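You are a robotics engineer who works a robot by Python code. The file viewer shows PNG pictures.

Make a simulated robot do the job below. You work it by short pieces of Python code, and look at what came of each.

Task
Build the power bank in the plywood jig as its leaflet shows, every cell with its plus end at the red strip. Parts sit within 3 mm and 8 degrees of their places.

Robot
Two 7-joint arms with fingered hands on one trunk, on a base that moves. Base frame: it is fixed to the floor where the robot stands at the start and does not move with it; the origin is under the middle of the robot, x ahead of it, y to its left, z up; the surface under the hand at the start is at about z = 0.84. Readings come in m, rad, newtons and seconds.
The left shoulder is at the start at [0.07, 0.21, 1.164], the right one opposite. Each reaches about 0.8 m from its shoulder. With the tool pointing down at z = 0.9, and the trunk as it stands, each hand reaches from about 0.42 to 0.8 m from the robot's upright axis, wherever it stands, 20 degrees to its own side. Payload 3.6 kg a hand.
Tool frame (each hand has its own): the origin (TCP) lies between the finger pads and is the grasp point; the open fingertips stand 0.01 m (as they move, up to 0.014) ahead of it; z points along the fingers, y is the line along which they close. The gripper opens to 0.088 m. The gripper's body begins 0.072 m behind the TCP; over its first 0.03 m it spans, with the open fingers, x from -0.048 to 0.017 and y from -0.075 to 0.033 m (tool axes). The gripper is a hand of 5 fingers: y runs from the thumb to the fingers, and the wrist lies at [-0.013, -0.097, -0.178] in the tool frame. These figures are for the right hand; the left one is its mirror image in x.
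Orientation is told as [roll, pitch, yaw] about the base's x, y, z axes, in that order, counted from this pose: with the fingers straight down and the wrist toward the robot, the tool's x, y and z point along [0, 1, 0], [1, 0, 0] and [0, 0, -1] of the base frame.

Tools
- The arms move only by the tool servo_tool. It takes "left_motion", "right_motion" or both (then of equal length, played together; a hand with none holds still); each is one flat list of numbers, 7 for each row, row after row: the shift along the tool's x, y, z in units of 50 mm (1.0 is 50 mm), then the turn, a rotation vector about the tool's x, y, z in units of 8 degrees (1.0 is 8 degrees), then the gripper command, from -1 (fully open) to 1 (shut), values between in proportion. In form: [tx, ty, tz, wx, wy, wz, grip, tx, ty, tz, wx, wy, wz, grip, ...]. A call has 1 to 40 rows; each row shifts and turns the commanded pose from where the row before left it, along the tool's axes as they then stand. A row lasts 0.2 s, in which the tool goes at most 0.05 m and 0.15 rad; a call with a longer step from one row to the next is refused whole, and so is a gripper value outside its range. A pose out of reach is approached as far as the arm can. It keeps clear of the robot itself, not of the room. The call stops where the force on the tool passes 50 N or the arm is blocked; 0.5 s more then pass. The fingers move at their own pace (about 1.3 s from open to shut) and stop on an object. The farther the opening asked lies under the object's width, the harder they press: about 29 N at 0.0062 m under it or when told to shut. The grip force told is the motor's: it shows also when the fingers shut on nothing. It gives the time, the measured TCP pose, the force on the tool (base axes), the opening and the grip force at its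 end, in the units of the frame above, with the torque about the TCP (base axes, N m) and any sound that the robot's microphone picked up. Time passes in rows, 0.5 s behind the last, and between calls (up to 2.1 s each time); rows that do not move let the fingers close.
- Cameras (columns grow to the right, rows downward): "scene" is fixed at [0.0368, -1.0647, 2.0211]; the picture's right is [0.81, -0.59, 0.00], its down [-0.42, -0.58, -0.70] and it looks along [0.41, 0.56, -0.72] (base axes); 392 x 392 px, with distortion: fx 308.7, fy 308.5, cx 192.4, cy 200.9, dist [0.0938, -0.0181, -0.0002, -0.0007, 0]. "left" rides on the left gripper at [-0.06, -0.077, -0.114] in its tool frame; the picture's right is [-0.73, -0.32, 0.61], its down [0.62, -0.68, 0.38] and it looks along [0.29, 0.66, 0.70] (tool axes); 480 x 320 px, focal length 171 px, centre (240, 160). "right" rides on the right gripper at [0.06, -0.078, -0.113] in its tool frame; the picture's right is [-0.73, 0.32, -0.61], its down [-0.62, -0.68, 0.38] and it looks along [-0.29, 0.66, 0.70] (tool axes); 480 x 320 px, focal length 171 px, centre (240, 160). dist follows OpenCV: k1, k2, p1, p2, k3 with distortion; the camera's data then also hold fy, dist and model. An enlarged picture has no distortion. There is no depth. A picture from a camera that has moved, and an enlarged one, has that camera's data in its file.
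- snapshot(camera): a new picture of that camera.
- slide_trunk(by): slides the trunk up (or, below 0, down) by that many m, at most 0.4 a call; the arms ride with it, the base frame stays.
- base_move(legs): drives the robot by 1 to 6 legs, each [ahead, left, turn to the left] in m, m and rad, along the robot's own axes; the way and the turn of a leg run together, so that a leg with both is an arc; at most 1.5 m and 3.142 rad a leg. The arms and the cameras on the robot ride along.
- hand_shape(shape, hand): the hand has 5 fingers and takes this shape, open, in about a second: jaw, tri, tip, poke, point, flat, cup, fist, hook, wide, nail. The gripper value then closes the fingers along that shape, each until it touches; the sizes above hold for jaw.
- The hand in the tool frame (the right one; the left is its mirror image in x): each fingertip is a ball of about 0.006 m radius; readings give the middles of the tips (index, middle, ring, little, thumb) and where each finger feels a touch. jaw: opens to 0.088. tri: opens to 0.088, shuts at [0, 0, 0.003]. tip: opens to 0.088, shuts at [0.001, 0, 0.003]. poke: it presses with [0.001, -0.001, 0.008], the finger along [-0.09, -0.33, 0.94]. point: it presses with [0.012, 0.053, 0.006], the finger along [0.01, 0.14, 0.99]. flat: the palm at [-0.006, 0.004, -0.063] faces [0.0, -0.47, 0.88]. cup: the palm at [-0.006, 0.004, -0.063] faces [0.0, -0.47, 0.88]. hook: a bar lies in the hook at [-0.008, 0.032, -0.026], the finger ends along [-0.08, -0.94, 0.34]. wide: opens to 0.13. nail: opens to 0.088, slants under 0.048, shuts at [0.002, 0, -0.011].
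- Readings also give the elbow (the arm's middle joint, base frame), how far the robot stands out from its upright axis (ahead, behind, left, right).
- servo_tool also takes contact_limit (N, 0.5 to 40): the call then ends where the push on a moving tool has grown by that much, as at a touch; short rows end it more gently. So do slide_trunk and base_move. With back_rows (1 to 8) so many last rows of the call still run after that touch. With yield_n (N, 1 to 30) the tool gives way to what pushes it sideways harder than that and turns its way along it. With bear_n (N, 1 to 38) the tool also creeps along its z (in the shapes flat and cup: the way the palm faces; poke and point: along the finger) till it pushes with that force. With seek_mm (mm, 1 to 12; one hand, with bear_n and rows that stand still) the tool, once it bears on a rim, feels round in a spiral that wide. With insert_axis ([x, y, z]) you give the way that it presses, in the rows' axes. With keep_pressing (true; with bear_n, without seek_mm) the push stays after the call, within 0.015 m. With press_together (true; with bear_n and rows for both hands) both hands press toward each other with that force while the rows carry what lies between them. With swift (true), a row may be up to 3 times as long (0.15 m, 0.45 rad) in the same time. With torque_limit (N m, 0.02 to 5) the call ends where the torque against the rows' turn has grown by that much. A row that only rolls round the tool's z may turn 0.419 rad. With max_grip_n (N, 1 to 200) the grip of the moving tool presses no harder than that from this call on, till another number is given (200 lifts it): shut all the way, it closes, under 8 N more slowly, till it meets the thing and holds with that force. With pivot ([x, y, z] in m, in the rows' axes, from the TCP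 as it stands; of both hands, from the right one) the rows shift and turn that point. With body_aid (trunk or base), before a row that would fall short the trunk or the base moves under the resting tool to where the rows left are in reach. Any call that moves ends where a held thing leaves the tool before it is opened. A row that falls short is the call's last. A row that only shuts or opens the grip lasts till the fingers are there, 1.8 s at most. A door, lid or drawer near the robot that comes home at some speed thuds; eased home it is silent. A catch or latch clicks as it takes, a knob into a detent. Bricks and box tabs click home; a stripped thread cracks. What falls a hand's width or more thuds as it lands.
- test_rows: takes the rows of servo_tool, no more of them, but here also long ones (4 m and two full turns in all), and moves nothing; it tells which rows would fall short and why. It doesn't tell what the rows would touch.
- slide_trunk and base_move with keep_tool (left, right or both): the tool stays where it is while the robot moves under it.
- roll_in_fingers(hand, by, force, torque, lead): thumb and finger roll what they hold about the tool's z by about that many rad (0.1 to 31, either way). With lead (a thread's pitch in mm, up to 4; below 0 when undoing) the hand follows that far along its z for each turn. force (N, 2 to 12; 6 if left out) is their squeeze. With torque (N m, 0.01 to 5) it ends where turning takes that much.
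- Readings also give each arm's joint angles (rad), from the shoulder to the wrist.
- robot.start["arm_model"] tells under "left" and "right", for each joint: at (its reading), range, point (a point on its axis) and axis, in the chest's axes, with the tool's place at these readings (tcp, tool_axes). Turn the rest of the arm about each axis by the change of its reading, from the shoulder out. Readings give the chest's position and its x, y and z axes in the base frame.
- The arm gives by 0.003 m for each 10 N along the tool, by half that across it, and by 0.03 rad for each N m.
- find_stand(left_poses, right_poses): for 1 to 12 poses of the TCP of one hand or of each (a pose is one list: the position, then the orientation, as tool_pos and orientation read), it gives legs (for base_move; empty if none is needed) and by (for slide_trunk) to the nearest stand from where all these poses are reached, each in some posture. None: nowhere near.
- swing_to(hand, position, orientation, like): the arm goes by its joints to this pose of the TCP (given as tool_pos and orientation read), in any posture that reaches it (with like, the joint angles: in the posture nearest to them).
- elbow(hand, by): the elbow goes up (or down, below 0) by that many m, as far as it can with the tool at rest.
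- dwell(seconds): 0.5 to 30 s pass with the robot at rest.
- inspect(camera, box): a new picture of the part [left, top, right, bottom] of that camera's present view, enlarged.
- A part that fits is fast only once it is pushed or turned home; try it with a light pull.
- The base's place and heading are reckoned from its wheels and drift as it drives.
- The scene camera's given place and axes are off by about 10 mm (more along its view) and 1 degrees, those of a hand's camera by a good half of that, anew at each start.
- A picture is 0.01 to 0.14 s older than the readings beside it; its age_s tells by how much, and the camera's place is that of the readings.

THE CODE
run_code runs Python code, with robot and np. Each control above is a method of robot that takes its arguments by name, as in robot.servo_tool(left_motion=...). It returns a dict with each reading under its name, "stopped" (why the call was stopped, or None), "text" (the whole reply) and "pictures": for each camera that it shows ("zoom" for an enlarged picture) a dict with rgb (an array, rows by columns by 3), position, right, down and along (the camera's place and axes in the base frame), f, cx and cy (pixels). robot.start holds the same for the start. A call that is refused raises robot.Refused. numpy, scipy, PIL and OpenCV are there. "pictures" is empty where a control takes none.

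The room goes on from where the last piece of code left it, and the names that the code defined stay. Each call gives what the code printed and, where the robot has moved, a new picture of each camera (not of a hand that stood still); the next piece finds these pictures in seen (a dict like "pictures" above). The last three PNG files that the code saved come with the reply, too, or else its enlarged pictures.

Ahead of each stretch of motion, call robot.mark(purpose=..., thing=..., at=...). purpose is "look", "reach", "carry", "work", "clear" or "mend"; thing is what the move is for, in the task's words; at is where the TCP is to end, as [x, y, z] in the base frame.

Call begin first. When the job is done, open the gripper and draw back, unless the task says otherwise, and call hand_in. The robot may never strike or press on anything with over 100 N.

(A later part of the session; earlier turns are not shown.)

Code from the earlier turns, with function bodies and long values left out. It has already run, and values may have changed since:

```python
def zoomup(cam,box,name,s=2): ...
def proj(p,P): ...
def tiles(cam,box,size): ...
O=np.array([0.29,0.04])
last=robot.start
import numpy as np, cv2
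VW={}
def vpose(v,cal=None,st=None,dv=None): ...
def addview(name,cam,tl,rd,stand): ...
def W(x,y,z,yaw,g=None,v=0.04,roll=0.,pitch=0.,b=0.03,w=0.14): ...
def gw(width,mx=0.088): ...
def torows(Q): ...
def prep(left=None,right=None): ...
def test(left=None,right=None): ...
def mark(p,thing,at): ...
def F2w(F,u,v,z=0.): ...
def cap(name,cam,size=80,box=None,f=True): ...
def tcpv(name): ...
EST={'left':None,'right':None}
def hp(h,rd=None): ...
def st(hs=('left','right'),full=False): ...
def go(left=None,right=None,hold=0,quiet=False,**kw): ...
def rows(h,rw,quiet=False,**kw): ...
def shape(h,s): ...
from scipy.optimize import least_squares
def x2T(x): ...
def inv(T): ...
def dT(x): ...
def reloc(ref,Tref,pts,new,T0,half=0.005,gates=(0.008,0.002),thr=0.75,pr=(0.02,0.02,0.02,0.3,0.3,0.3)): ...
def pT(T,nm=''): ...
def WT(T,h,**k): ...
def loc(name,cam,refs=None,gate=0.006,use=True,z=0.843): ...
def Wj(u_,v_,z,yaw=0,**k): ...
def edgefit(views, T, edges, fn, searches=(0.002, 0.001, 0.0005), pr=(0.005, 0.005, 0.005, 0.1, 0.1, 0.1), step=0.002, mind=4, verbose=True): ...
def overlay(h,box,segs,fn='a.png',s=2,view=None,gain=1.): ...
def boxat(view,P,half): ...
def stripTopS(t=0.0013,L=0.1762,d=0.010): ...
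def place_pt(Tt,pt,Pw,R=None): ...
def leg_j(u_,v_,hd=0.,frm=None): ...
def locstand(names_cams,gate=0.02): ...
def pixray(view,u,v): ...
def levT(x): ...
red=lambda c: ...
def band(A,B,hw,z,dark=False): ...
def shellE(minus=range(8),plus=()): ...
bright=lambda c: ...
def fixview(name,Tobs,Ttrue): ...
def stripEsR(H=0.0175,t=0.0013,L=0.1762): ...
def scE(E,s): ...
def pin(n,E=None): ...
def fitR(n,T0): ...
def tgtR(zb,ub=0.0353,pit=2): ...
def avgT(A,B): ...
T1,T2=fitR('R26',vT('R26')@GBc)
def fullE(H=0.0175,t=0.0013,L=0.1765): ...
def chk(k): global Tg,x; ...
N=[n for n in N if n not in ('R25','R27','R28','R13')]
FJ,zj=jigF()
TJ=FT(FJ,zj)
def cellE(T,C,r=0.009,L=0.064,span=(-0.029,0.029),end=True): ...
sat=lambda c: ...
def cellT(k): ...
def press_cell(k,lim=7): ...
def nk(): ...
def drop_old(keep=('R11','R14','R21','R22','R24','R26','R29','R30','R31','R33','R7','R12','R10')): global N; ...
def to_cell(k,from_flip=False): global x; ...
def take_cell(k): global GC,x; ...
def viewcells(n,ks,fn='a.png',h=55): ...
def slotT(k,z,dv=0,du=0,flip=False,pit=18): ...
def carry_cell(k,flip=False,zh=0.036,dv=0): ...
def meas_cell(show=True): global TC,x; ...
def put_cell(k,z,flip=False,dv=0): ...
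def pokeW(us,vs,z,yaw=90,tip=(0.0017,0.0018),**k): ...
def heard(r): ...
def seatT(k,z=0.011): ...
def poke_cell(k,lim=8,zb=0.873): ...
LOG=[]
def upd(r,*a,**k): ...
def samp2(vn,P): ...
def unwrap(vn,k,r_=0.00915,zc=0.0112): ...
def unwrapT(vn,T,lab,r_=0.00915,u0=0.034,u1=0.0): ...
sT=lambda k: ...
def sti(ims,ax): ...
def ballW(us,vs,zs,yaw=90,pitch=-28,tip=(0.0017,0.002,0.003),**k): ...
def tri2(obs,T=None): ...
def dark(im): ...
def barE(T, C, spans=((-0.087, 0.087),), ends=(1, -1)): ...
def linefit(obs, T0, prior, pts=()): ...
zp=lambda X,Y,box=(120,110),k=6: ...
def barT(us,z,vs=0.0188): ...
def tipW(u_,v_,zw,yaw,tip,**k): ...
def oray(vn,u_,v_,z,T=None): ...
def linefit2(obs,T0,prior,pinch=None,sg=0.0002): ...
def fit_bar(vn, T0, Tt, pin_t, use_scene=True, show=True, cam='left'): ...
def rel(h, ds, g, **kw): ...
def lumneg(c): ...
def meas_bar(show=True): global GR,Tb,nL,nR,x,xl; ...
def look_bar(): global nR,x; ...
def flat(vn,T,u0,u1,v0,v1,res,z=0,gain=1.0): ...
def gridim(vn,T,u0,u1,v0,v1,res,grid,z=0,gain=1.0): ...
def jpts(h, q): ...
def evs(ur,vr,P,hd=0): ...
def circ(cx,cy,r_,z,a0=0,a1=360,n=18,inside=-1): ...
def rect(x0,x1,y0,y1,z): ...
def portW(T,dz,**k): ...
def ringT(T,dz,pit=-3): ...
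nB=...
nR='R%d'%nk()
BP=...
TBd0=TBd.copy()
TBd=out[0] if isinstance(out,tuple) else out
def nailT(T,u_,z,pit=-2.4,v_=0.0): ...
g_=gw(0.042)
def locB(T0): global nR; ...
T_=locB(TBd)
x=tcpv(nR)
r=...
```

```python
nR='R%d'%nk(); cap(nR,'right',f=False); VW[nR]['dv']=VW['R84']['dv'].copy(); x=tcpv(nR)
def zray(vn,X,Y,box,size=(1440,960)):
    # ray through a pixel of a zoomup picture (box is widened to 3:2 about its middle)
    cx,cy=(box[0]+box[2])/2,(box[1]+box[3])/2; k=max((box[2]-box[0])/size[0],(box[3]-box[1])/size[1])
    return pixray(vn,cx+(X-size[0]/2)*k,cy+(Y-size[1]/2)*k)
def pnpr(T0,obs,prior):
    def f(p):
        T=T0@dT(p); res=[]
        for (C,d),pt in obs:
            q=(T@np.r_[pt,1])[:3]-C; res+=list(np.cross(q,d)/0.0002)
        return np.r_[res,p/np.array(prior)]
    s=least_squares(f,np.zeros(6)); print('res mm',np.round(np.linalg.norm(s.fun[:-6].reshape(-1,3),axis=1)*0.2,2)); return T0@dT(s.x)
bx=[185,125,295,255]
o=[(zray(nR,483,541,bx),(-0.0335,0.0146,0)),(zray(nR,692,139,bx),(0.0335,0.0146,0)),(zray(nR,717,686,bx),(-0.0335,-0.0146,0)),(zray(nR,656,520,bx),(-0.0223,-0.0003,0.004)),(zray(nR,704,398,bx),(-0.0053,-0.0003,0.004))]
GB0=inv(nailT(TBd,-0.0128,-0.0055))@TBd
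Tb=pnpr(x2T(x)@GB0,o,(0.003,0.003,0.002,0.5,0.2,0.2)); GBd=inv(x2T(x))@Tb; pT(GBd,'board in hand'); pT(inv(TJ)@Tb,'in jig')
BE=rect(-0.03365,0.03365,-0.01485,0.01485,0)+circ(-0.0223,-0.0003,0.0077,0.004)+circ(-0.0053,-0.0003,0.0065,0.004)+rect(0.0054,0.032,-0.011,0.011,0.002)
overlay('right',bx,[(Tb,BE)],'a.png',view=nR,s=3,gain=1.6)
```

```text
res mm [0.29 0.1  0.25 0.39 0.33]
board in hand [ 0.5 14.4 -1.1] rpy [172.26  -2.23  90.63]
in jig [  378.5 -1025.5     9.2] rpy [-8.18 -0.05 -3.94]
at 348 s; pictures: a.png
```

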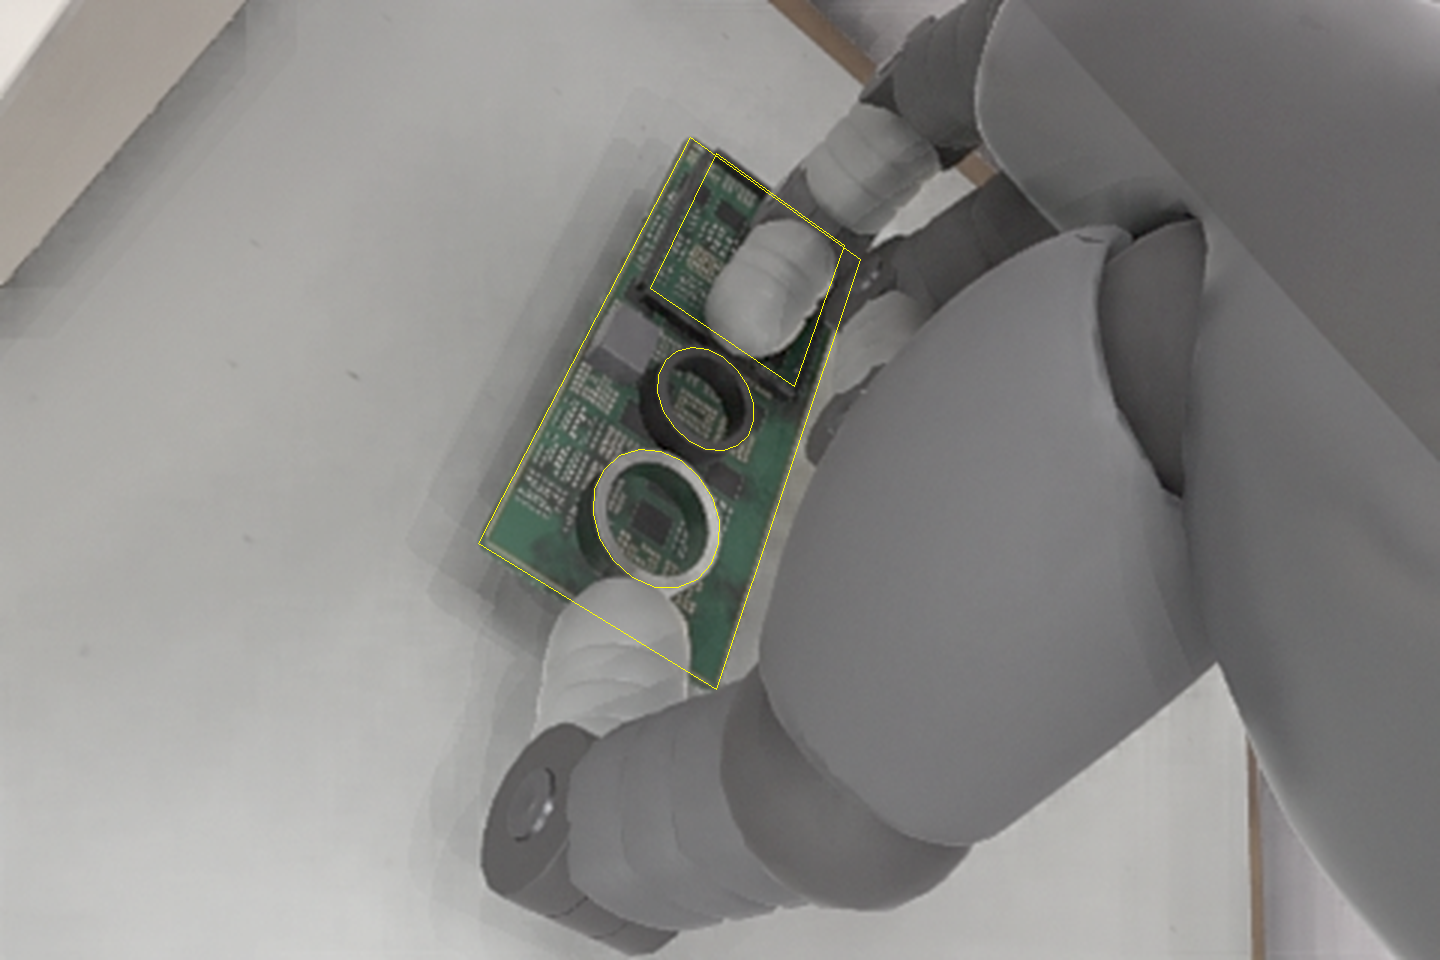

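```python
EST['right']=x
wr=[Wj(0.352,-1.023,0.91,-3,pitch=-3,b=0.025,v=0.02),Wj(0.25,-0.975,0.98,-3,pitch=-3,v=0.03)]
rt=test(right=wr)
if 'every row' in rt['text']:
    r=go(right=wr,hold=1); print(r['stands out'],r['right_fingertips'])
    nR='R%d'%nk(); cap(nR,'right',f=False); Tb=x2T(tcpv(nR))@GBd
    overlay('right',bx,[(Tb,BE)],'a.png',view=nR,s=2,gain=1.6)
```

```text
rows 9 every row is in reach
right fingertips at the last pose, as now bent (base frame): [[0.787, -0.878, 0.99], [0.762, -0.891, 1.026], [0.762, -0.905, 1.031], [0.764, -0.915, 1.036], [0.742, -0.886, 0.989]]
stopped: None | t 351.2 ['right_touch: [[-0.0031, 0.0188, -0.0058], -, -, -, [-0.0042, -0.0204, -0.0053]]', "right joints allow a turn about the tool's z of: [1.571, -1.745]"]
  right [ 0.7186 -0.9092  0.9782] [ 0.17 -2.86  7.52] F [0.5, 0.3, 0.1] T [0.0, -0.02, 0.0] w 0.0318 gf 5.0 mrg 0.61 
  err mm/deg right [-2.95  4.98 -1.8   0.17  0.14  0.05]
[0.555, 0.267, 0.508, 0.575] [[0.0002, 0.0214, -0.0103], [-0.0072, -0.0031, -0.0469], [-0.0214, -0.0043, -0.054], [-0.0317, -0.0047, -0.0586], [0.0, -0.0246, -0.0107]]
at 351 s; pictures: scene, right, a.png
```

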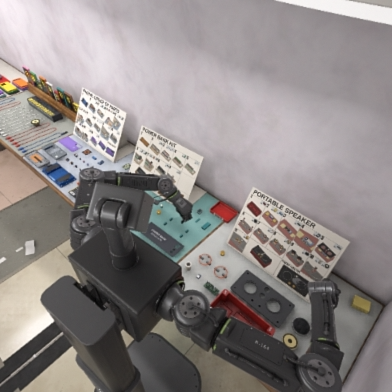

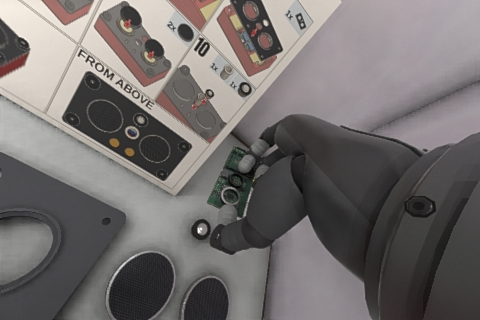

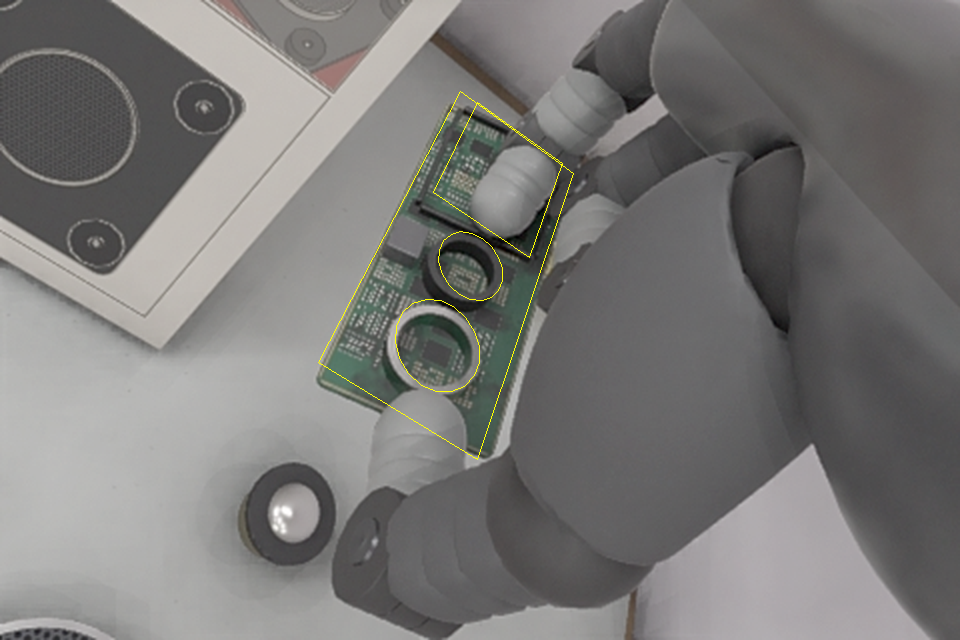

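```python
VW[nR]['dv']=VW['R84']['dv'].copy(); EST['right']=tcpv(nR)
mark('mend','board',nailT(TBd,-0.0137,-0.004)[:3,3])
wr=[Wj(0.345,-1.018,0.915,-3,pitch=-3,b=0.025,v=0.035),WT(nailT(TBd,-0.016,0.017),'right',v=0.02,b=0.004),WT(nailT(TBd,-0.016,0.0005),'right',v=0.005)]
r=go(right=wr,hold=1); print(r['right_fingertips'])
zoomup('right',[185,125,295,255],'b.png',3)
```

```text
stopped: None | t 354.0 ['right_touch: [[-0.0025, 0.0187, -0.0051], -, -, -, [-0.0022, -0.0196, -0.0049]]', "right joints allow a turn about the tool's z of: [0.0, 0.0]"]
  right [ 0.8412 -0.9413  0.8424] [-0.11 -2.64  7.01] F [0.0, -0.6, 1.2] T [0.0, 0.01, -0.03] w 0.0314 gf 5.2 mrg 0.75 
  err mm/deg right [-0.8  -0.53  0.93  0.05 -0.06  0.1 ]
[[0.0011, 0.0211, -0.009], [-0.0072, -0.0031, -0.0469], [-0.0214, -0.0043, -0.054], [-0.0317, -0.0047, -0.0586], [0.0012, -0.0238, -0.0108]]
at 354 s; pictures: scene, right, b.png
```

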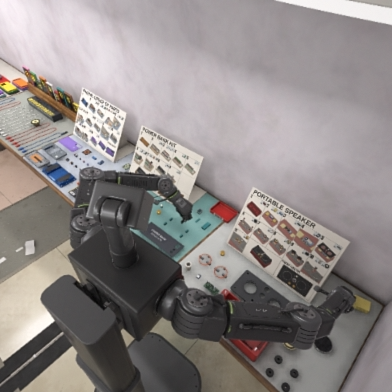

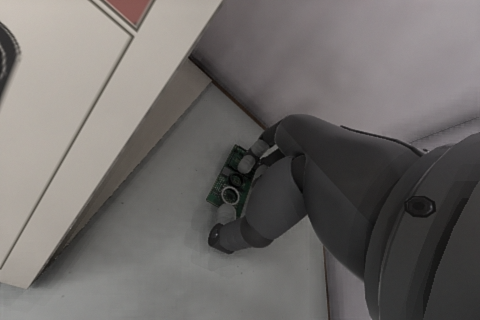

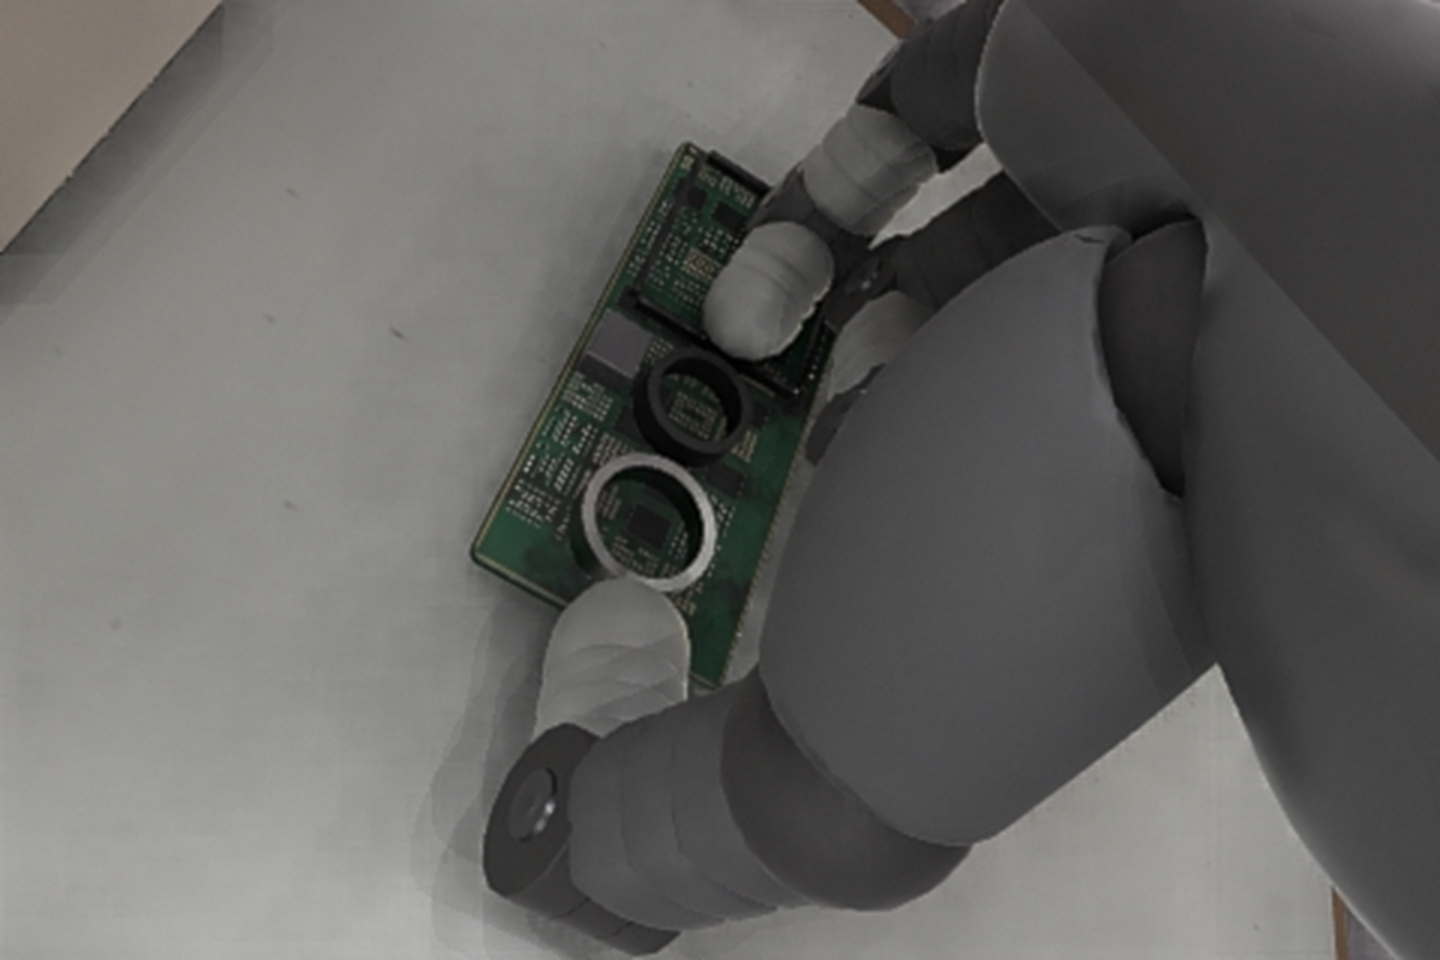

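```python
import inspect as _i
print(st())
print(hp('right')); print(hp('left'))
zoomup('right',[185,125,295,255],'z.png',2)
```

```text
stopped: None | t 354.0 ['left_touch: [[-0.0069, 0.003, 0.0029], [0.007, 0.0022, 0.0034], -, -, [0.0002, -0.004, 0.002]]', 'right_touch: [[-0.0025, 0.0187, -0.0051], -, -, -, [-0.0022, -0.0196, -0.0049]]', "right joints allow a turn about the tool's z of: [0.0, 0.0]"]
  left [ 0.5607 -0.306   0.9366] [ 10.37   0.   -75.79] F [-0.2, 0.5, 0.5] T [0.02, 0.02, 0.01] w 0.0033 gf 9.4 mrg 0.58 
  right [ 0.8412 -0.9413  0.8424] [-0.11 -2.64  7.01] F [0.0, -0.6, 1.2] T [0.0, 0.01, -0.03] w 0.0314 gf 5.2 mrg 0.75 
None
[ 0.842  -0.9408  0.8415 -0.003  -0.045   0.1205]
[ 0.558  -0.3037  0.935   0.1798  0.     -1.3235]
at 354 s; pictures: z.png
```

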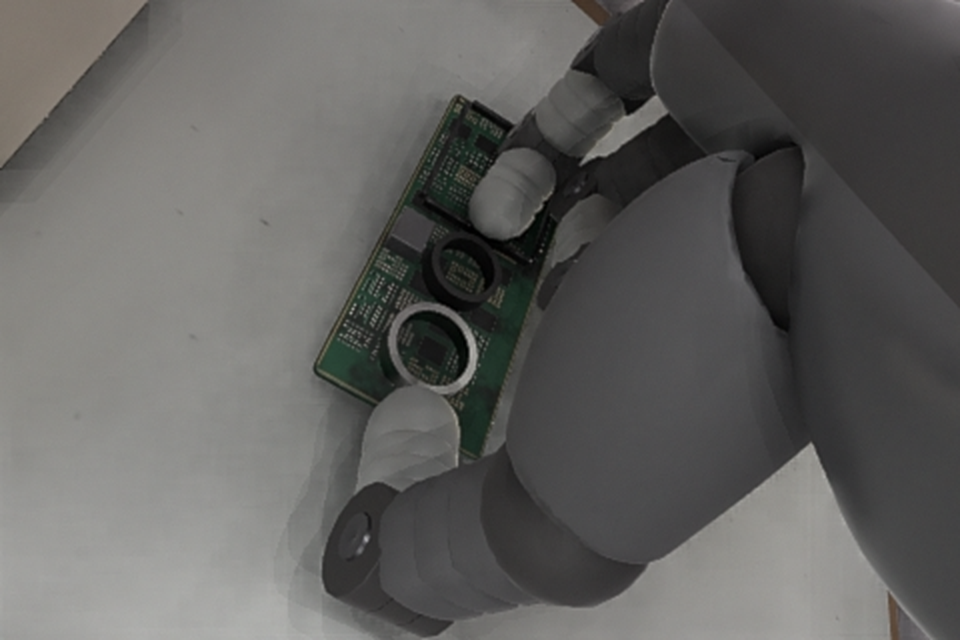

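```python
pT(TBd,'TBd'); print(GBd)
p=hp('right')[:3].copy(); p[2]=0.8364
mark('mend','green board',p)
r=rows('right',[[0,0,0.002/0.05,0,0,0,1],[0,0,0.0015/0.05,0,0,0,1]]+[[0,0,0,0,0,0,1]]*4,bear_n=3)
zoomup('right',bx,'z.png',2)
```

```text
TBd [ 857.9 -938.9  841. ] rpy [-0.17 -0.18  6.9 ]
[[-0.011   0.9909  0.1343  0.0005]
 [ 0.9992  0.0057  0.04    0.0144]
 [ 0.0389  0.1346 -0.9901 -0.0011]
 [ 0.      0.      0.      1.    ]]
stopped: None | t 355.6 ['right_mean force: [-0.7, -0.62, 5.39]', 'right_touch: [[0.0035, 0.0137, -0.0052], -, -, -, [0.0016, -0.016, -0.0062]]', "right joints allow a turn about the tool's z of: [0.0, 0.0]"]
  right [ 0.8434 -0.9407  0.8398] [-0.06 -2.86  7.06] F [-0.2, -0.5, 3.0] T [0.0, -0.02, 0.02] w 0.0254 gf 5.3 mrg 0.74
at 356 s; pictures: scene, right, z.png
```

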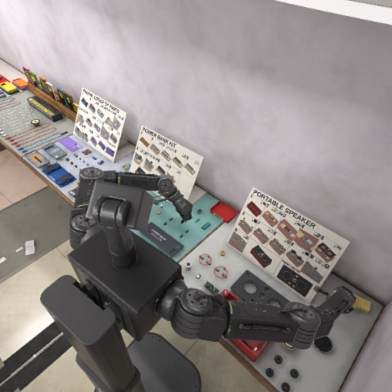

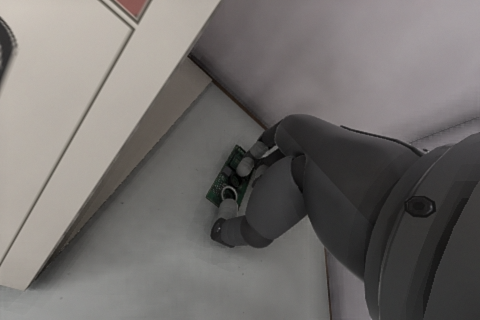

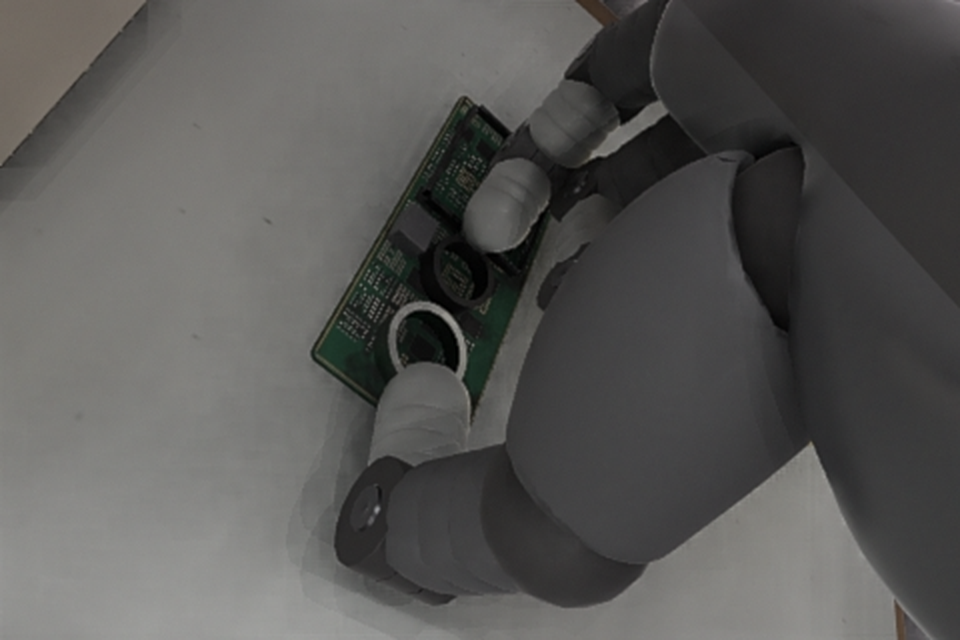

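```python
x=loc('R%d'%nk(),'right'); print(x, hp('right'))
v=cap('Zb1','right',box=bx)
print(type(v), v.keys() if isinstance(v,dict) else v)
print(BE[:3] if isinstance(BE,list) else BE)
zoomup('right',[195,135,275,225],'z.png',2)
```

```text
R91 tracks (8, 28) dv [-0.83 -1.13 -0.39  0.16 -0.22  0.15]
  view-cmd mm/deg [-1.66 -1.92  0.67  0.02  0.02  0.06]  view-read [-1.66 -1.92  0.67  0.02  0.02  0.06]
[ 0.8417 -0.9426  0.8405 -0.0006 -0.0497  0.1244] [ 0.8434 -0.9407  0.8398 -0.001  -0.05    0.1233]
<class 'NoneType'> None
[(array([-0.0336, -0.0149,  0.    ]), array([ 0.0336, -0.0149,  0.    ]), array([-0.0336, -0.0139,  0.    ])), (array([ 0.0336, -0.0149,  0.    ]), array([0.0336, 0.0149, 0.    ]), array([ 0.0326, -0.0149,  0.    ])), (array([0.0336, 0.0149, 0.    ]), array([-0.0336,  0.0149,  0.    ]), array([0.0336, 0.0139, 0.    ]))]
at 356 s; pictures: z.png
```

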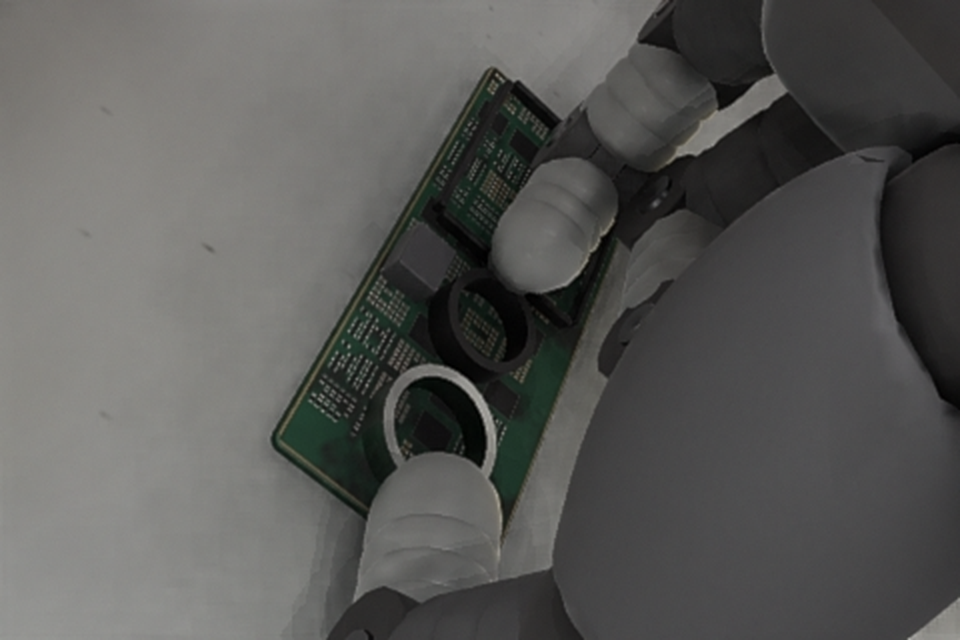

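```python
import dis
print(list(O.keys())[-12:] if isinstance(O,dict) else type(O))
print(list(N.keys())[-12:] if isinstance(N,dict) else N[-12:])
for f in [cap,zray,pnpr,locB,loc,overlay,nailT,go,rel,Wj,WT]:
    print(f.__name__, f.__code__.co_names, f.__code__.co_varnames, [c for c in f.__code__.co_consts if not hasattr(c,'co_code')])
```

```text
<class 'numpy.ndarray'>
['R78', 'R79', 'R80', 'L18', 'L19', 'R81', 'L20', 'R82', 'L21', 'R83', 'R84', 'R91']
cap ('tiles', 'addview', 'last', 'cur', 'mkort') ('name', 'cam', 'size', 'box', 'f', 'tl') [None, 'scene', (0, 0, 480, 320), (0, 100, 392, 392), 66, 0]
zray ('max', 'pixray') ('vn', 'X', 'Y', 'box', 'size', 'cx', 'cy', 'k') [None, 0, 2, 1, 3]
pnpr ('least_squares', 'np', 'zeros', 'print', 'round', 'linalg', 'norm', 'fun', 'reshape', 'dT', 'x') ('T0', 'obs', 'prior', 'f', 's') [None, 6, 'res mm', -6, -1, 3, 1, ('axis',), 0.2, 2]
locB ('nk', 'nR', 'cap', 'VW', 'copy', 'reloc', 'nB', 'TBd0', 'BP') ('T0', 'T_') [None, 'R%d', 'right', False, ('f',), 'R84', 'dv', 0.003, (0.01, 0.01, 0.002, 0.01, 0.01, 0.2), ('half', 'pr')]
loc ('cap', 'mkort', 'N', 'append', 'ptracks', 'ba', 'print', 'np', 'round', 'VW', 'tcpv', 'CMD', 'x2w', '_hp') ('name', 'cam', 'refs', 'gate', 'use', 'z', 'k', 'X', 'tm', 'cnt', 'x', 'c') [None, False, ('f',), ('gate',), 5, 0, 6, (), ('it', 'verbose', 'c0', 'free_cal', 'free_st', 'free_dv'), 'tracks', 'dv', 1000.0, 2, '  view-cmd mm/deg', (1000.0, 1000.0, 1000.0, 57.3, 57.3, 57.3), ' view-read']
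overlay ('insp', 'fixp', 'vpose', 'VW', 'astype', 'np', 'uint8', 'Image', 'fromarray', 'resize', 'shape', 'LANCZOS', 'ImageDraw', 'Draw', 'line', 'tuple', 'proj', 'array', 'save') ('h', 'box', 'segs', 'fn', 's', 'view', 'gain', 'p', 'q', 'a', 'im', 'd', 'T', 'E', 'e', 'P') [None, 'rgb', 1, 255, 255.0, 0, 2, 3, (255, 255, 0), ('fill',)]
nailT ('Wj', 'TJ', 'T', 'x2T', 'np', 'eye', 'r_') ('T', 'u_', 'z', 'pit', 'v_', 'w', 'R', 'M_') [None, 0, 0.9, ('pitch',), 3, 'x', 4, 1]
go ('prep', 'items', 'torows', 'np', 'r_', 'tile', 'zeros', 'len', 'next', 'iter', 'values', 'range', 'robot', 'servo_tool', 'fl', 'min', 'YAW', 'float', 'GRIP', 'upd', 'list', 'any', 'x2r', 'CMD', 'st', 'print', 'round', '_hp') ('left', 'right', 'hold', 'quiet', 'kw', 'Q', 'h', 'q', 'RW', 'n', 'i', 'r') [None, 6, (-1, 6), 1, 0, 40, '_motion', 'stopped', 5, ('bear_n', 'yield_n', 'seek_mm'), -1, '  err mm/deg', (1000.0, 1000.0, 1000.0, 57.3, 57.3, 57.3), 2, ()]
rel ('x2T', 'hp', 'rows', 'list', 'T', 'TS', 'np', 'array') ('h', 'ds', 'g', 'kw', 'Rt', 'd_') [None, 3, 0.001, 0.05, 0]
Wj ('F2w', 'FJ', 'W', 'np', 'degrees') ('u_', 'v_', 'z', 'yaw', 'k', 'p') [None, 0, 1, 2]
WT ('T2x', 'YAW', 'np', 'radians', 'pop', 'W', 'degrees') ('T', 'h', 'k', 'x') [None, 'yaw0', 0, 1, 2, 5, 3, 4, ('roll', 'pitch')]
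at 356 s; pictures: none, as the robot has not moved
```

```python
print(len(BE)); 
T1=edgefit(['Zb1'],TBd,BE,'e.png',searches=(0.005,0.002,0.001,0.0005),pr=(0.005,0.005,0.005,0.3,0.3,0.3))
pT(T1,'T1'); pT(TBd,'TBd')
print(N['R91'] if isinstance(N,dict) else '')
print(VW['Zb1'].keys(), VW['R91'].keys())
```

```text
44
Traceback (most recent call last):
  File "code207", line 2, in <module>
    T1=edgefit(['Zb1'],TBd,BE,'e.png',searches=(0.005,0.002,0.001,0.0005),pr=(0.005,0.005,0.005,0.3,0.3,0.3))
TypeError: 'str' object is not callable
at 356 s; pictures: none, as the robot has not moved
```

```python
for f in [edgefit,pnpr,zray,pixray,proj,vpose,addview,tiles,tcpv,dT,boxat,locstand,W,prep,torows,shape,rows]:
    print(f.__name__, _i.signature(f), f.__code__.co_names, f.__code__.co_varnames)
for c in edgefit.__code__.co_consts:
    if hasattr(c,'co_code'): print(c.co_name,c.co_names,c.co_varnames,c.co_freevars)
for c in pnpr.__code__.co_consts:
    if hasattr(c,'co_code'): dis.dis(c)
print(VW['Zb1'].keys(), VW['R91'].keys())
```

```text
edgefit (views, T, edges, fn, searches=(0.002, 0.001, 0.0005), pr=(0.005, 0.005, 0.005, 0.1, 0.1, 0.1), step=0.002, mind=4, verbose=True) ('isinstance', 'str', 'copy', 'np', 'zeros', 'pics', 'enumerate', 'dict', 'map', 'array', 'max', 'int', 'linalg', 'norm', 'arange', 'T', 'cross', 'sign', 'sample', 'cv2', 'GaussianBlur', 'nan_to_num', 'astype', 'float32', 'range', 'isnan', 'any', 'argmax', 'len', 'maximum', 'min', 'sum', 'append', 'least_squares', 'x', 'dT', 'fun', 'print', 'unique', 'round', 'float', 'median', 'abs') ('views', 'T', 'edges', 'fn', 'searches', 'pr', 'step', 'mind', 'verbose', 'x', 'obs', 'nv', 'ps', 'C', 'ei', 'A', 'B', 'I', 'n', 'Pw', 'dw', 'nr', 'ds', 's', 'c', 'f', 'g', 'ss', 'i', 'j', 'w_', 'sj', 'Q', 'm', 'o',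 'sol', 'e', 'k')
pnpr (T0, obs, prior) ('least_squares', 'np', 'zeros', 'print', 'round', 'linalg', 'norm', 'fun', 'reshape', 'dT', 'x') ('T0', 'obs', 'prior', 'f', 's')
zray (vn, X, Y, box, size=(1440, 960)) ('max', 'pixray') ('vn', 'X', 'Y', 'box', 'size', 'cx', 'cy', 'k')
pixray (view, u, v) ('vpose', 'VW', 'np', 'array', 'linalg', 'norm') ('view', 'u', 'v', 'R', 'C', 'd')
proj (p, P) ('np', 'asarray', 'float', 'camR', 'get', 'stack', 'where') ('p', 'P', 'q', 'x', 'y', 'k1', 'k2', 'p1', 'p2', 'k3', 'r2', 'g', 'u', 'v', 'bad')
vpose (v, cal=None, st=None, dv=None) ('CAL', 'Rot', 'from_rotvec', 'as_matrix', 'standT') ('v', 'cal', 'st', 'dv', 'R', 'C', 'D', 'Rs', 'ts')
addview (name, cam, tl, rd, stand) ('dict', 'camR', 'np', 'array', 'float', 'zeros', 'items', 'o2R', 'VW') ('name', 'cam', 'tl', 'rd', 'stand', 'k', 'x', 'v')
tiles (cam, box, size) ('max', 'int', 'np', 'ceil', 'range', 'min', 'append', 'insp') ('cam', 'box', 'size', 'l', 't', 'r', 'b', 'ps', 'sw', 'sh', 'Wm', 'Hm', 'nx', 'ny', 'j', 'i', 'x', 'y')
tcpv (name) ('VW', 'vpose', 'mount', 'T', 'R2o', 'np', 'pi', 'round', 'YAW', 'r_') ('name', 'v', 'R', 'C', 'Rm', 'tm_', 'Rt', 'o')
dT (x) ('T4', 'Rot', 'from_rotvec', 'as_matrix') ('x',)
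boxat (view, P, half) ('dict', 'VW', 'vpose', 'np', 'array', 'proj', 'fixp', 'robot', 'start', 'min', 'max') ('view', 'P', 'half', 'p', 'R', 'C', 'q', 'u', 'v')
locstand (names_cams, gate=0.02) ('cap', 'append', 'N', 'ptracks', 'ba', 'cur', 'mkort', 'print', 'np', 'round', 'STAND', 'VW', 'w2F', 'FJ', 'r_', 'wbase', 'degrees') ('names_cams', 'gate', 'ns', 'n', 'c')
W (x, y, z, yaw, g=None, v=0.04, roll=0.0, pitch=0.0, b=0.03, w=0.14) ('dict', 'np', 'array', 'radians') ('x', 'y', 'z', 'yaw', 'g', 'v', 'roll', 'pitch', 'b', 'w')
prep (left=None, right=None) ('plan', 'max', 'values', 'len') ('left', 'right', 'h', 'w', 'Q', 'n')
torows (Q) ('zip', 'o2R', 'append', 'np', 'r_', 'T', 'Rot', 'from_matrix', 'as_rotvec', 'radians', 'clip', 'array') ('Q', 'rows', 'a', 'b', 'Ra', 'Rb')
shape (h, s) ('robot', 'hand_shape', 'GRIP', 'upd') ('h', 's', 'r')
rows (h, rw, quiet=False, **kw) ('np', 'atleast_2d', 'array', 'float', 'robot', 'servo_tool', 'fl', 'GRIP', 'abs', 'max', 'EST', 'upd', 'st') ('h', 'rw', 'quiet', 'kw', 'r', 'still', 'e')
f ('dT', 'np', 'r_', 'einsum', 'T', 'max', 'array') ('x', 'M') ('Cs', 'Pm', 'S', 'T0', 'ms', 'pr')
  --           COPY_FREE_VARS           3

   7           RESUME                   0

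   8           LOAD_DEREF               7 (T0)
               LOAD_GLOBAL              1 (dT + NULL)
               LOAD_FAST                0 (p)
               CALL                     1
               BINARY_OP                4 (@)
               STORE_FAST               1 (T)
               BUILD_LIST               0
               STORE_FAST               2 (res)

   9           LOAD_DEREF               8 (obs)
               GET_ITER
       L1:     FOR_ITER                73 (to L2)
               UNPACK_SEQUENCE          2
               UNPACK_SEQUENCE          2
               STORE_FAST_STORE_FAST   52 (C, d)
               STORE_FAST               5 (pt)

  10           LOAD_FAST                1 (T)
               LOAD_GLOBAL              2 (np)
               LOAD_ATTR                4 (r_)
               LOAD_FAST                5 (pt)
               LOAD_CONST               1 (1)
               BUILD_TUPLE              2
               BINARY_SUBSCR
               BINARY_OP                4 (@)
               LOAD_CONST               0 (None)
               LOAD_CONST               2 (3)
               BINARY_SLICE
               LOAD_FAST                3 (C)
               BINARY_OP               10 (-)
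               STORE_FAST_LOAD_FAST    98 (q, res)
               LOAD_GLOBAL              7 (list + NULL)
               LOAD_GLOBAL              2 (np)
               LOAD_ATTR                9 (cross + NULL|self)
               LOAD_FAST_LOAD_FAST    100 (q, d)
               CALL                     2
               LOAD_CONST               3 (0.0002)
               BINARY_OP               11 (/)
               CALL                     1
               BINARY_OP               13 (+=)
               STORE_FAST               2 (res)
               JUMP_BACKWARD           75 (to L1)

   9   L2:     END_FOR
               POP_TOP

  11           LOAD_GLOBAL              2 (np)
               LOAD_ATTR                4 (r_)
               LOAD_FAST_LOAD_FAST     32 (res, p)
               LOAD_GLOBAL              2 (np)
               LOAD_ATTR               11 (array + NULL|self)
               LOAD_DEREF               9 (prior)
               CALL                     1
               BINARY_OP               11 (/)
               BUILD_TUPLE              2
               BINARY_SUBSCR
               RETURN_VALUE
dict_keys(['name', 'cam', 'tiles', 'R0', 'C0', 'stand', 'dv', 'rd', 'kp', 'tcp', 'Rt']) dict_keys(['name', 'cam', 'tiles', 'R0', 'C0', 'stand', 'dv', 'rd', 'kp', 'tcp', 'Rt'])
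at 356 s; pictures: none, as the robot has not moved
```

```python
b2=[195,135,275,225]
obs=[(zray('R91',493,66,b2,(960,640)),(0.0336,0.0149,0)),
     (zray('R91',272,442,b2,(960,640)),(-0.0336,0.0149,0)),
     (zray('R91',440,425,b2,(960,640)),(-0.0223,0,0.004)),
     (zray('R91',491,322,b2,(960,640)),(-0.0053,0,0.004))]
T1=pnpr(TBd,obs,(0.01,0.01,0.01,0.5,0.5,0.5)); pT(T1,'free')
T2=pnpr(TBd,obs,(0.01,0.01,0.001,0.005,0.005,0.5)); pT(T2,'flat')
X=x2T(tcpv('R91'))
print(np.round(inv(X)@T2,4)); print(np.round(inv(T2)@X,4))
overlay('right',b2,[(T2,BE)],'a.png',2,view='R91')
```

```text
res mm [0.08 0.12 0.43 0.4 ]
free [ 856.7 -940.8  839.2] rpy [-1.26 -1.29  4.36]
res mm [0.08 0.21 0.49 0.35]
flat [ 855.3 -940.3  840.5] rpy [-0.17 -0.23  3.99]
[[-0.0546  0.9985  0.0026  0.0006]
 [ 0.9975  0.0544  0.0459  0.0138]
 [ 0.0457  0.0051 -0.9989  0.0006]
 [ 0.      0.      0.      1.    ]]
[[-0.0546  0.9975  0.0457 -0.0137]
 [ 0.9985  0.0544  0.0051 -0.0014]
 [ 0.0026  0.0459 -0.9989 -0.    ]
 [ 0.      0.      0.      1.    ]]
at 356 s; pictures: a.png
```

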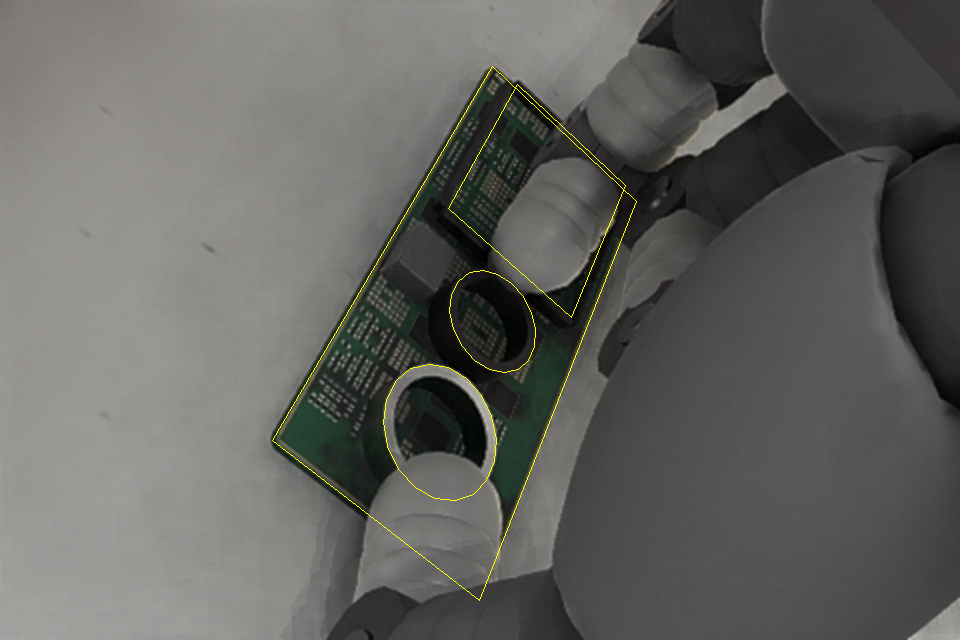

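```python
for k in list(VW.keys())[-14:]:
    rd=VW[k]['rd']
    try:
        ks=[q for q in rd.keys() if 'right' in q]
        print(k, {q:rd[q] for q in ks if any(s in q for s in ['touch','tips','opening','tool_pos'])})
    except Exception as e: print(k,e,type(rd))
print(len(LOG), LOG[-8:])
print(last.keys() if isinstance(last,dict) else type(last))
```

```text
R81 {'right_tool_pos': [0.8927, -0.9061, 0.8812], 'right_fingertips': [[0.0, 0.0177, 0.0031], [-0.0074, -0.0029, -0.0396], [-0.0212, -0.006, -0.0461], [-0.0312, -0.0073, -0.051], [0.0, -0.0189, 0.0036]], 'right_touch': [[-0.0006, 0.0048, -0.0051], None, None, None, [-0.0016, -0.0096, -0.0052]]}
L20 {'right_tool_pos': [0.8833, -0.9035, 0.8618], 'right_fingertips': [[0.0012, 0.0045, 0.0027], [-0.0071, -0.003, -0.0458], [-0.0212, -0.0067, -0.0512], [-0.0298, -0.0071, -0.0557], [0.0001, -0.0042, 0.0012]], 'right_touch': [[-0.0006, 0.0048, -0.0051], None, None, None, [-0.0016, -0.0096, -0.0052]]}
R82 {'right_tool_pos': [0.8833, -0.9035, 0.8618], 'right_fingertips': [[0.0012, 0.0045, 0.0027], [-0.0071, -0.003, -0.0458], [-0.0212, -0.0067, -0.0512], [-0.0298, -0.0071, -0.0557], [0.0001, -0.0042, 0.0012]], 'right_touch': [[-0.0006, 0.0048, -0.0051], None, None, None, [-0.0016, -0.0096, -0.0052]]}
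L21 {'right_tool_pos': [0.8832, -0.9035, 0.8618], 'right_fingertips': [[0.0012, 0.0045, 0.0027], [-0.0075, -0.0035, -0.0485], [-0.0216, -0.004, -0.0526], [-0.0309, -0.005, -0.0576], [0.0001, -0.0042, 0.0012]], 'right_touch': [[-0.0006, 0.0048, -0.0051], None, None, None, [-0.0016, -0.0096, -0.0052]]}
R83 {'right_tool_pos': [0.8852, -0.9038, 0.8568], 'right_fingertips': [[0.002, 0.0088, 0.0044], [-0.0074, -0.0027, -0.0391], [-0.0216, -0.0059, -0.0473], [-0.0315, -0.007, -0.052], [0.0001, -0.0102, 0.0028]], 'right_touch': [[-0.0006, 0.0048, -0.0051], None, None, None, [-0.0016, -0.0096, -0.0052]]}
R84 {'right_tool_pos': [0.8866, -0.9056, 0.8546], 'right_fingertips': [[0.0007, 0.009, 0.0031], [-0.0074, -0.0027, -0.0391], [-0.0216, -0.0059, -0.0473], [-0.0315, -0.007, -0.052], [0.0001, -0.0102, 0.0028]], 'right_touch': [[-0.0027, 0.01, 0.0092], None, None, None, None]}
R85 {'right_tool_pos': [0.8866, -0.9037, 0.8517], 'right_fingertips': [[0.0008, 0.0056, 0.0034], [-0.0064, -0.0019, -0.0486], [-0.0215, -0.0048, -0.0538], [-0.0308, -0.0062, -0.057], [0.0007, -0.0036, 0.0021]], 'right_touch': [[0.0017, 0.0045, 0.0054], None, None, None, None]}
R86 {'right_tool_pos': [0.8862, -0.9043, 0.8597], 'right_fingertips': [[0.0007, 0.0459, 0.003], [-0.0067, -0.0027, -0.0421], [-0.0218, -0.0066, -0.047], [-0.0294, -0.0071, -0.0547], [0.0005, -0.0461, 0.0021]], 'right_touch': [[0.0017, 0.0045, 0.0054], None, None, None, None]}
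R87 {'right_tool_pos': [0.8905, -0.9033, 0.8572], 'right_fingertips': [[0.0008, 0.0269, -0.0109], [-0.0072, -0.0032, -0.0394], [-0.021, -0.0064, -0.0456], [-0.0305, -0.0072, -0.0515], [0.0009, -0.0265, -0.0116]], 'right_touch': [[0.0017, 0.0045, 0.0054], None, None, None, None]}
R88 {'right_tool_pos': [0.8898, -0.9051, 0.8364], 'right_fingertips': [[0.0008, 0.0269, -0.0109], [-0.0072, -0.0032, -0.0394], [-0.021, -0.0064, -0.0456], [-0.0305, -0.0072, -0.0515], [0.0004, -0.0269, -0.0116]], 'right_touch': [[0.0035, 0.0248, -0.0045], None, None, None, [-0.0031, -0.0231, -0.0052]]}
R89 {'right_tool_pos': [0.8884, -0.9058, 0.8557], 'right_fingertips': [[0.0002, 0.0214, -0.0103], [-0.0072, -0.0031, -0.0469], [-0.0205, -0.0047, -0.0528], [-0.0317, -0.0047, -0.0586], [0.001, -0.0246, -0.0107]], 'right_touch': [[-0.0034, 0.0193, -0.0045], None, None, None, [-0.0017, -0.0205, -0.0048]]}
R90 {'right_tool_pos': [0.7646, -0.8799, 0.9782], 'right_fingertips': [[0.0002, 0.0214, -0.0103], [-0.0072, -0.0031, -0.0469], [-0.0214, -0.0043, -0.054], [-0.0317, -0.0047, -0.0586], [0.0, -0.0246, -0.0107]], 'right_touch': [[-0.0031, 0.0188, -0.0058], None, None, None, [-0.0042, -0.0204, -0.0053]]}
R91 {'right_tool_pos': [0.8906, -0.9058, 0.8398], 'right_fingertips': [[0.0026, 0.0171, -0.0118], [-0.0072, -0.0031, -0.0469], [-0.0214, -0.0043, -0.054], [-0.0317, -0.0047, -0.0586], [0.0013, -0.0195, -0.0098]], 'right_touch': [[0.0035, 0.0137, -0.0052], None, None, None, [0.0016, -0.016, -0.0062]]}
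Zb1 {'right_tool_pos': [0.8906, -0.9058, 0.8398], 'right_fingertips': [[0.0026, 0.0171, -0.0118], [-0.0072, -0.0031, -0.0469], [-0.0214, -0.0043, -0.054], [-0.0317, -0.0047, -0.0586], [0.0013, -0.0195, -0.0098]], 'right_touch': [[0.0035, 0.0137, -0.0052], None, None, None, [0.0016, -0.016, -0.0062]]}
6 [(240.1, ['heard: snap']), (243.0, ['heard: snap']), (245.9, ['heard: snap']), (248.8, ['heard: snap']), (288.9, ['heard: snap']), (309.9, ['heard: snap'])]
dict_keys(['stopped', 'text', 'time_s', 'left_tool_pos', 'left_orientation', 'left_ft_force', 'left_wrist_torque', 'left_width', 'left_finger_force', 'left_shape', 'left_fingertips', 'left_joint angles', 'left_elbow', 'right_tool_pos', 'right_orientation', 'right_ft_force', 'right_wrist_torque', 'right_width', 'right_finger_force', 'right_shape', 'right_fingertips', 'right_joint angles', 'right_elbow', 'trunk travel left (down, up)', 'robot x, y, heading', 'stands out', 'chest position', 'chest axes', 'pictures', 'arm_model', "right joints allow a turn about the tool's z of", 'right_touch', 'left_mean force', 'right_mean force', "left joints allow a turn about the tool's z of", 'left_touch', 'stopped in row 6 (right hand)', 'heard', 'stopped in row 5 (right hand)', 'stopped in row 4 (right hand)', 'stopped in row 7 (right hand)', 'stopped in row 12 (right hand)', 'stopped in row 11 (right hand)', 'stopped in row 6 (left hand)', 'stopped in row 8 (left hand)', 'stopped in row 2 (right hand)'])
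at 356 s; pictures: none, as the robot has not moved
```

```python
TBd=T2.copy()
EST['right']=x
Tn=nailT(TBd,-0.0137,0.0005,-2.4,0.0052)
print(np.round(inv(TBd)@Tn,4))
g0=gw(0.042)
mark('mend','green board',(TBd@np.array([-0.0137,0.0052,-0.0034,1]))[:3])
r=rows('right',[[0,0,0,0,0,0,g0]])
print(hp('right'))
zoomup('right',b2,'z.png',2)
```

```text
[[ 0.      0.9991  0.0419 -0.0137]
 [ 1.     -0.     -0.      0.0052]
 [-0.      0.0419 -0.9991  0.0005]
 [ 0.      0.      0.      1.    ]]
stopped: None | t 357.2 ['right_mean force: [-0.05, -0.28, 1.1]', "right joints allow a turn about the tool's z of: [0.0, 0.0]"]
  right [ 0.8418 -0.9428  0.8383] [-0.11 -2.75  7.01] F [0.3, 0.1, -0.7] T [0.02, 0.01, 0.0] w 0.0416 gf 0.1 mrg 0.74 
[ 0.8417 -0.9426  0.8405 -0.0006 -0.0497  0.1244]
at 357 s; pictures: scene, right, z.png
```

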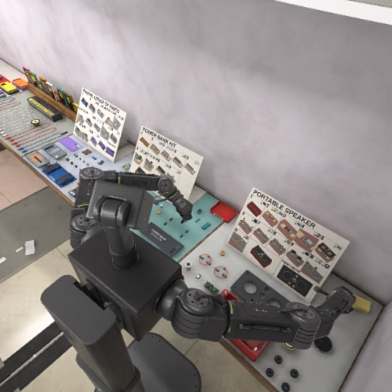

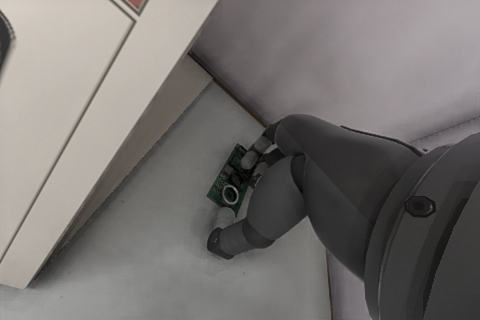

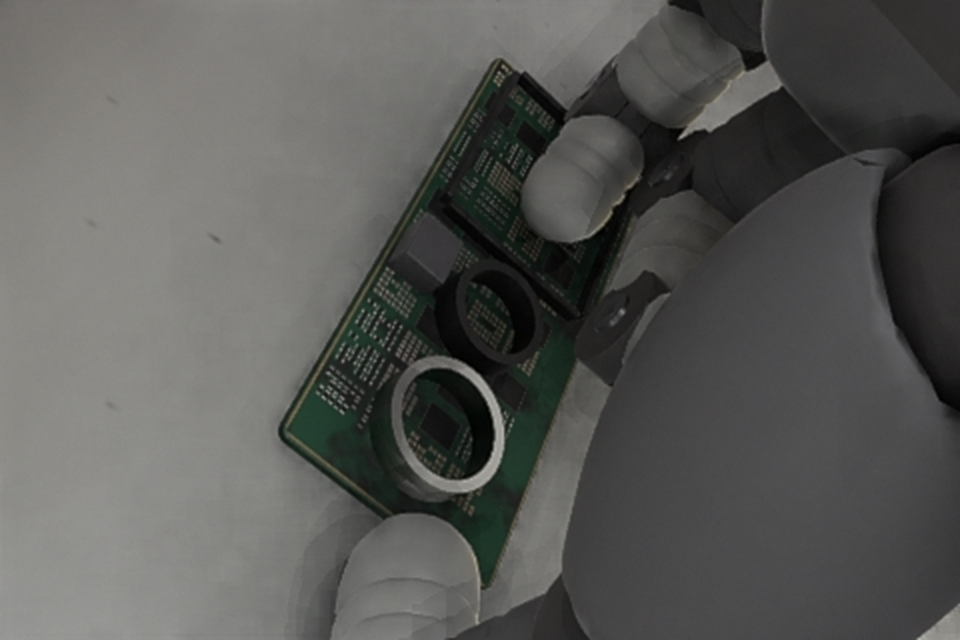

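```python
nm='R%d'%nk(); x=loc(nm,'right'); print(nm,x)
obs=[(zray(nm,499,58,b2,(960,640)),(0.0336,0.0149,0)),
     (zray(nm,279,434,b2,(960,640)),(-0.0336,0.0149,0)),
     (zray(nm,487,592,b2,(960,640)),(-0.0336,-0.0149,0)),
     (zray(nm,446,423,b2,(960,640)),(-0.0223,0,0.004)),
     (zray(nm,498,314,b2,(960,640)),(-0.0053,0,0.004))]
T1=pnpr(TBd,obs,(0.01,0.01,0.01,0.5,0.5,0.5)); pT(T1,'free')
T2=pnpr(TBd,obs,(0.01,0.01,0.001,0.005,0.005,0.5)); pT(T2,'flat')
X=x2T(tcpv(nm))
print(np.round(inv(T2)@X,4))
overlay('right',b2,[(T2,BE)],'a.png',2,view=nm)
```

```text
R92 tracks (13, 34) dv [ 0.24 -0.23  0.19  0.28 -0.33 -1.21]
  view-cmd mm/deg [-0.24 -0.4   0.43  0.02  0.01  0.  ]  view-read [-0.24 -0.4   0.43  0.02  0.01  0.  ]
R92 [ 0.8415 -0.9432  0.8387 -0.0017 -0.0478  0.1223]
res mm [0.05 0.07 0.08 0.02 0.18]
free [ 856.4 -941.   839.2] rpy [-0.47 -1.14  4.31]
res mm [0.13 0.08 0.21 0.08 0.21]
flat [ 855.7 -940.7  840. ] rpy [-0.14 -0.4   4.05]
[[-0.0515  0.9978  0.0409 -0.0143]
 [ 0.9987  0.0514  0.0032 -0.0015]
 [ 0.0011  0.041  -0.9992 -0.0011]
 [ 0.      0.      0.      1.    ]]
at 357 s; pictures: a.png
```

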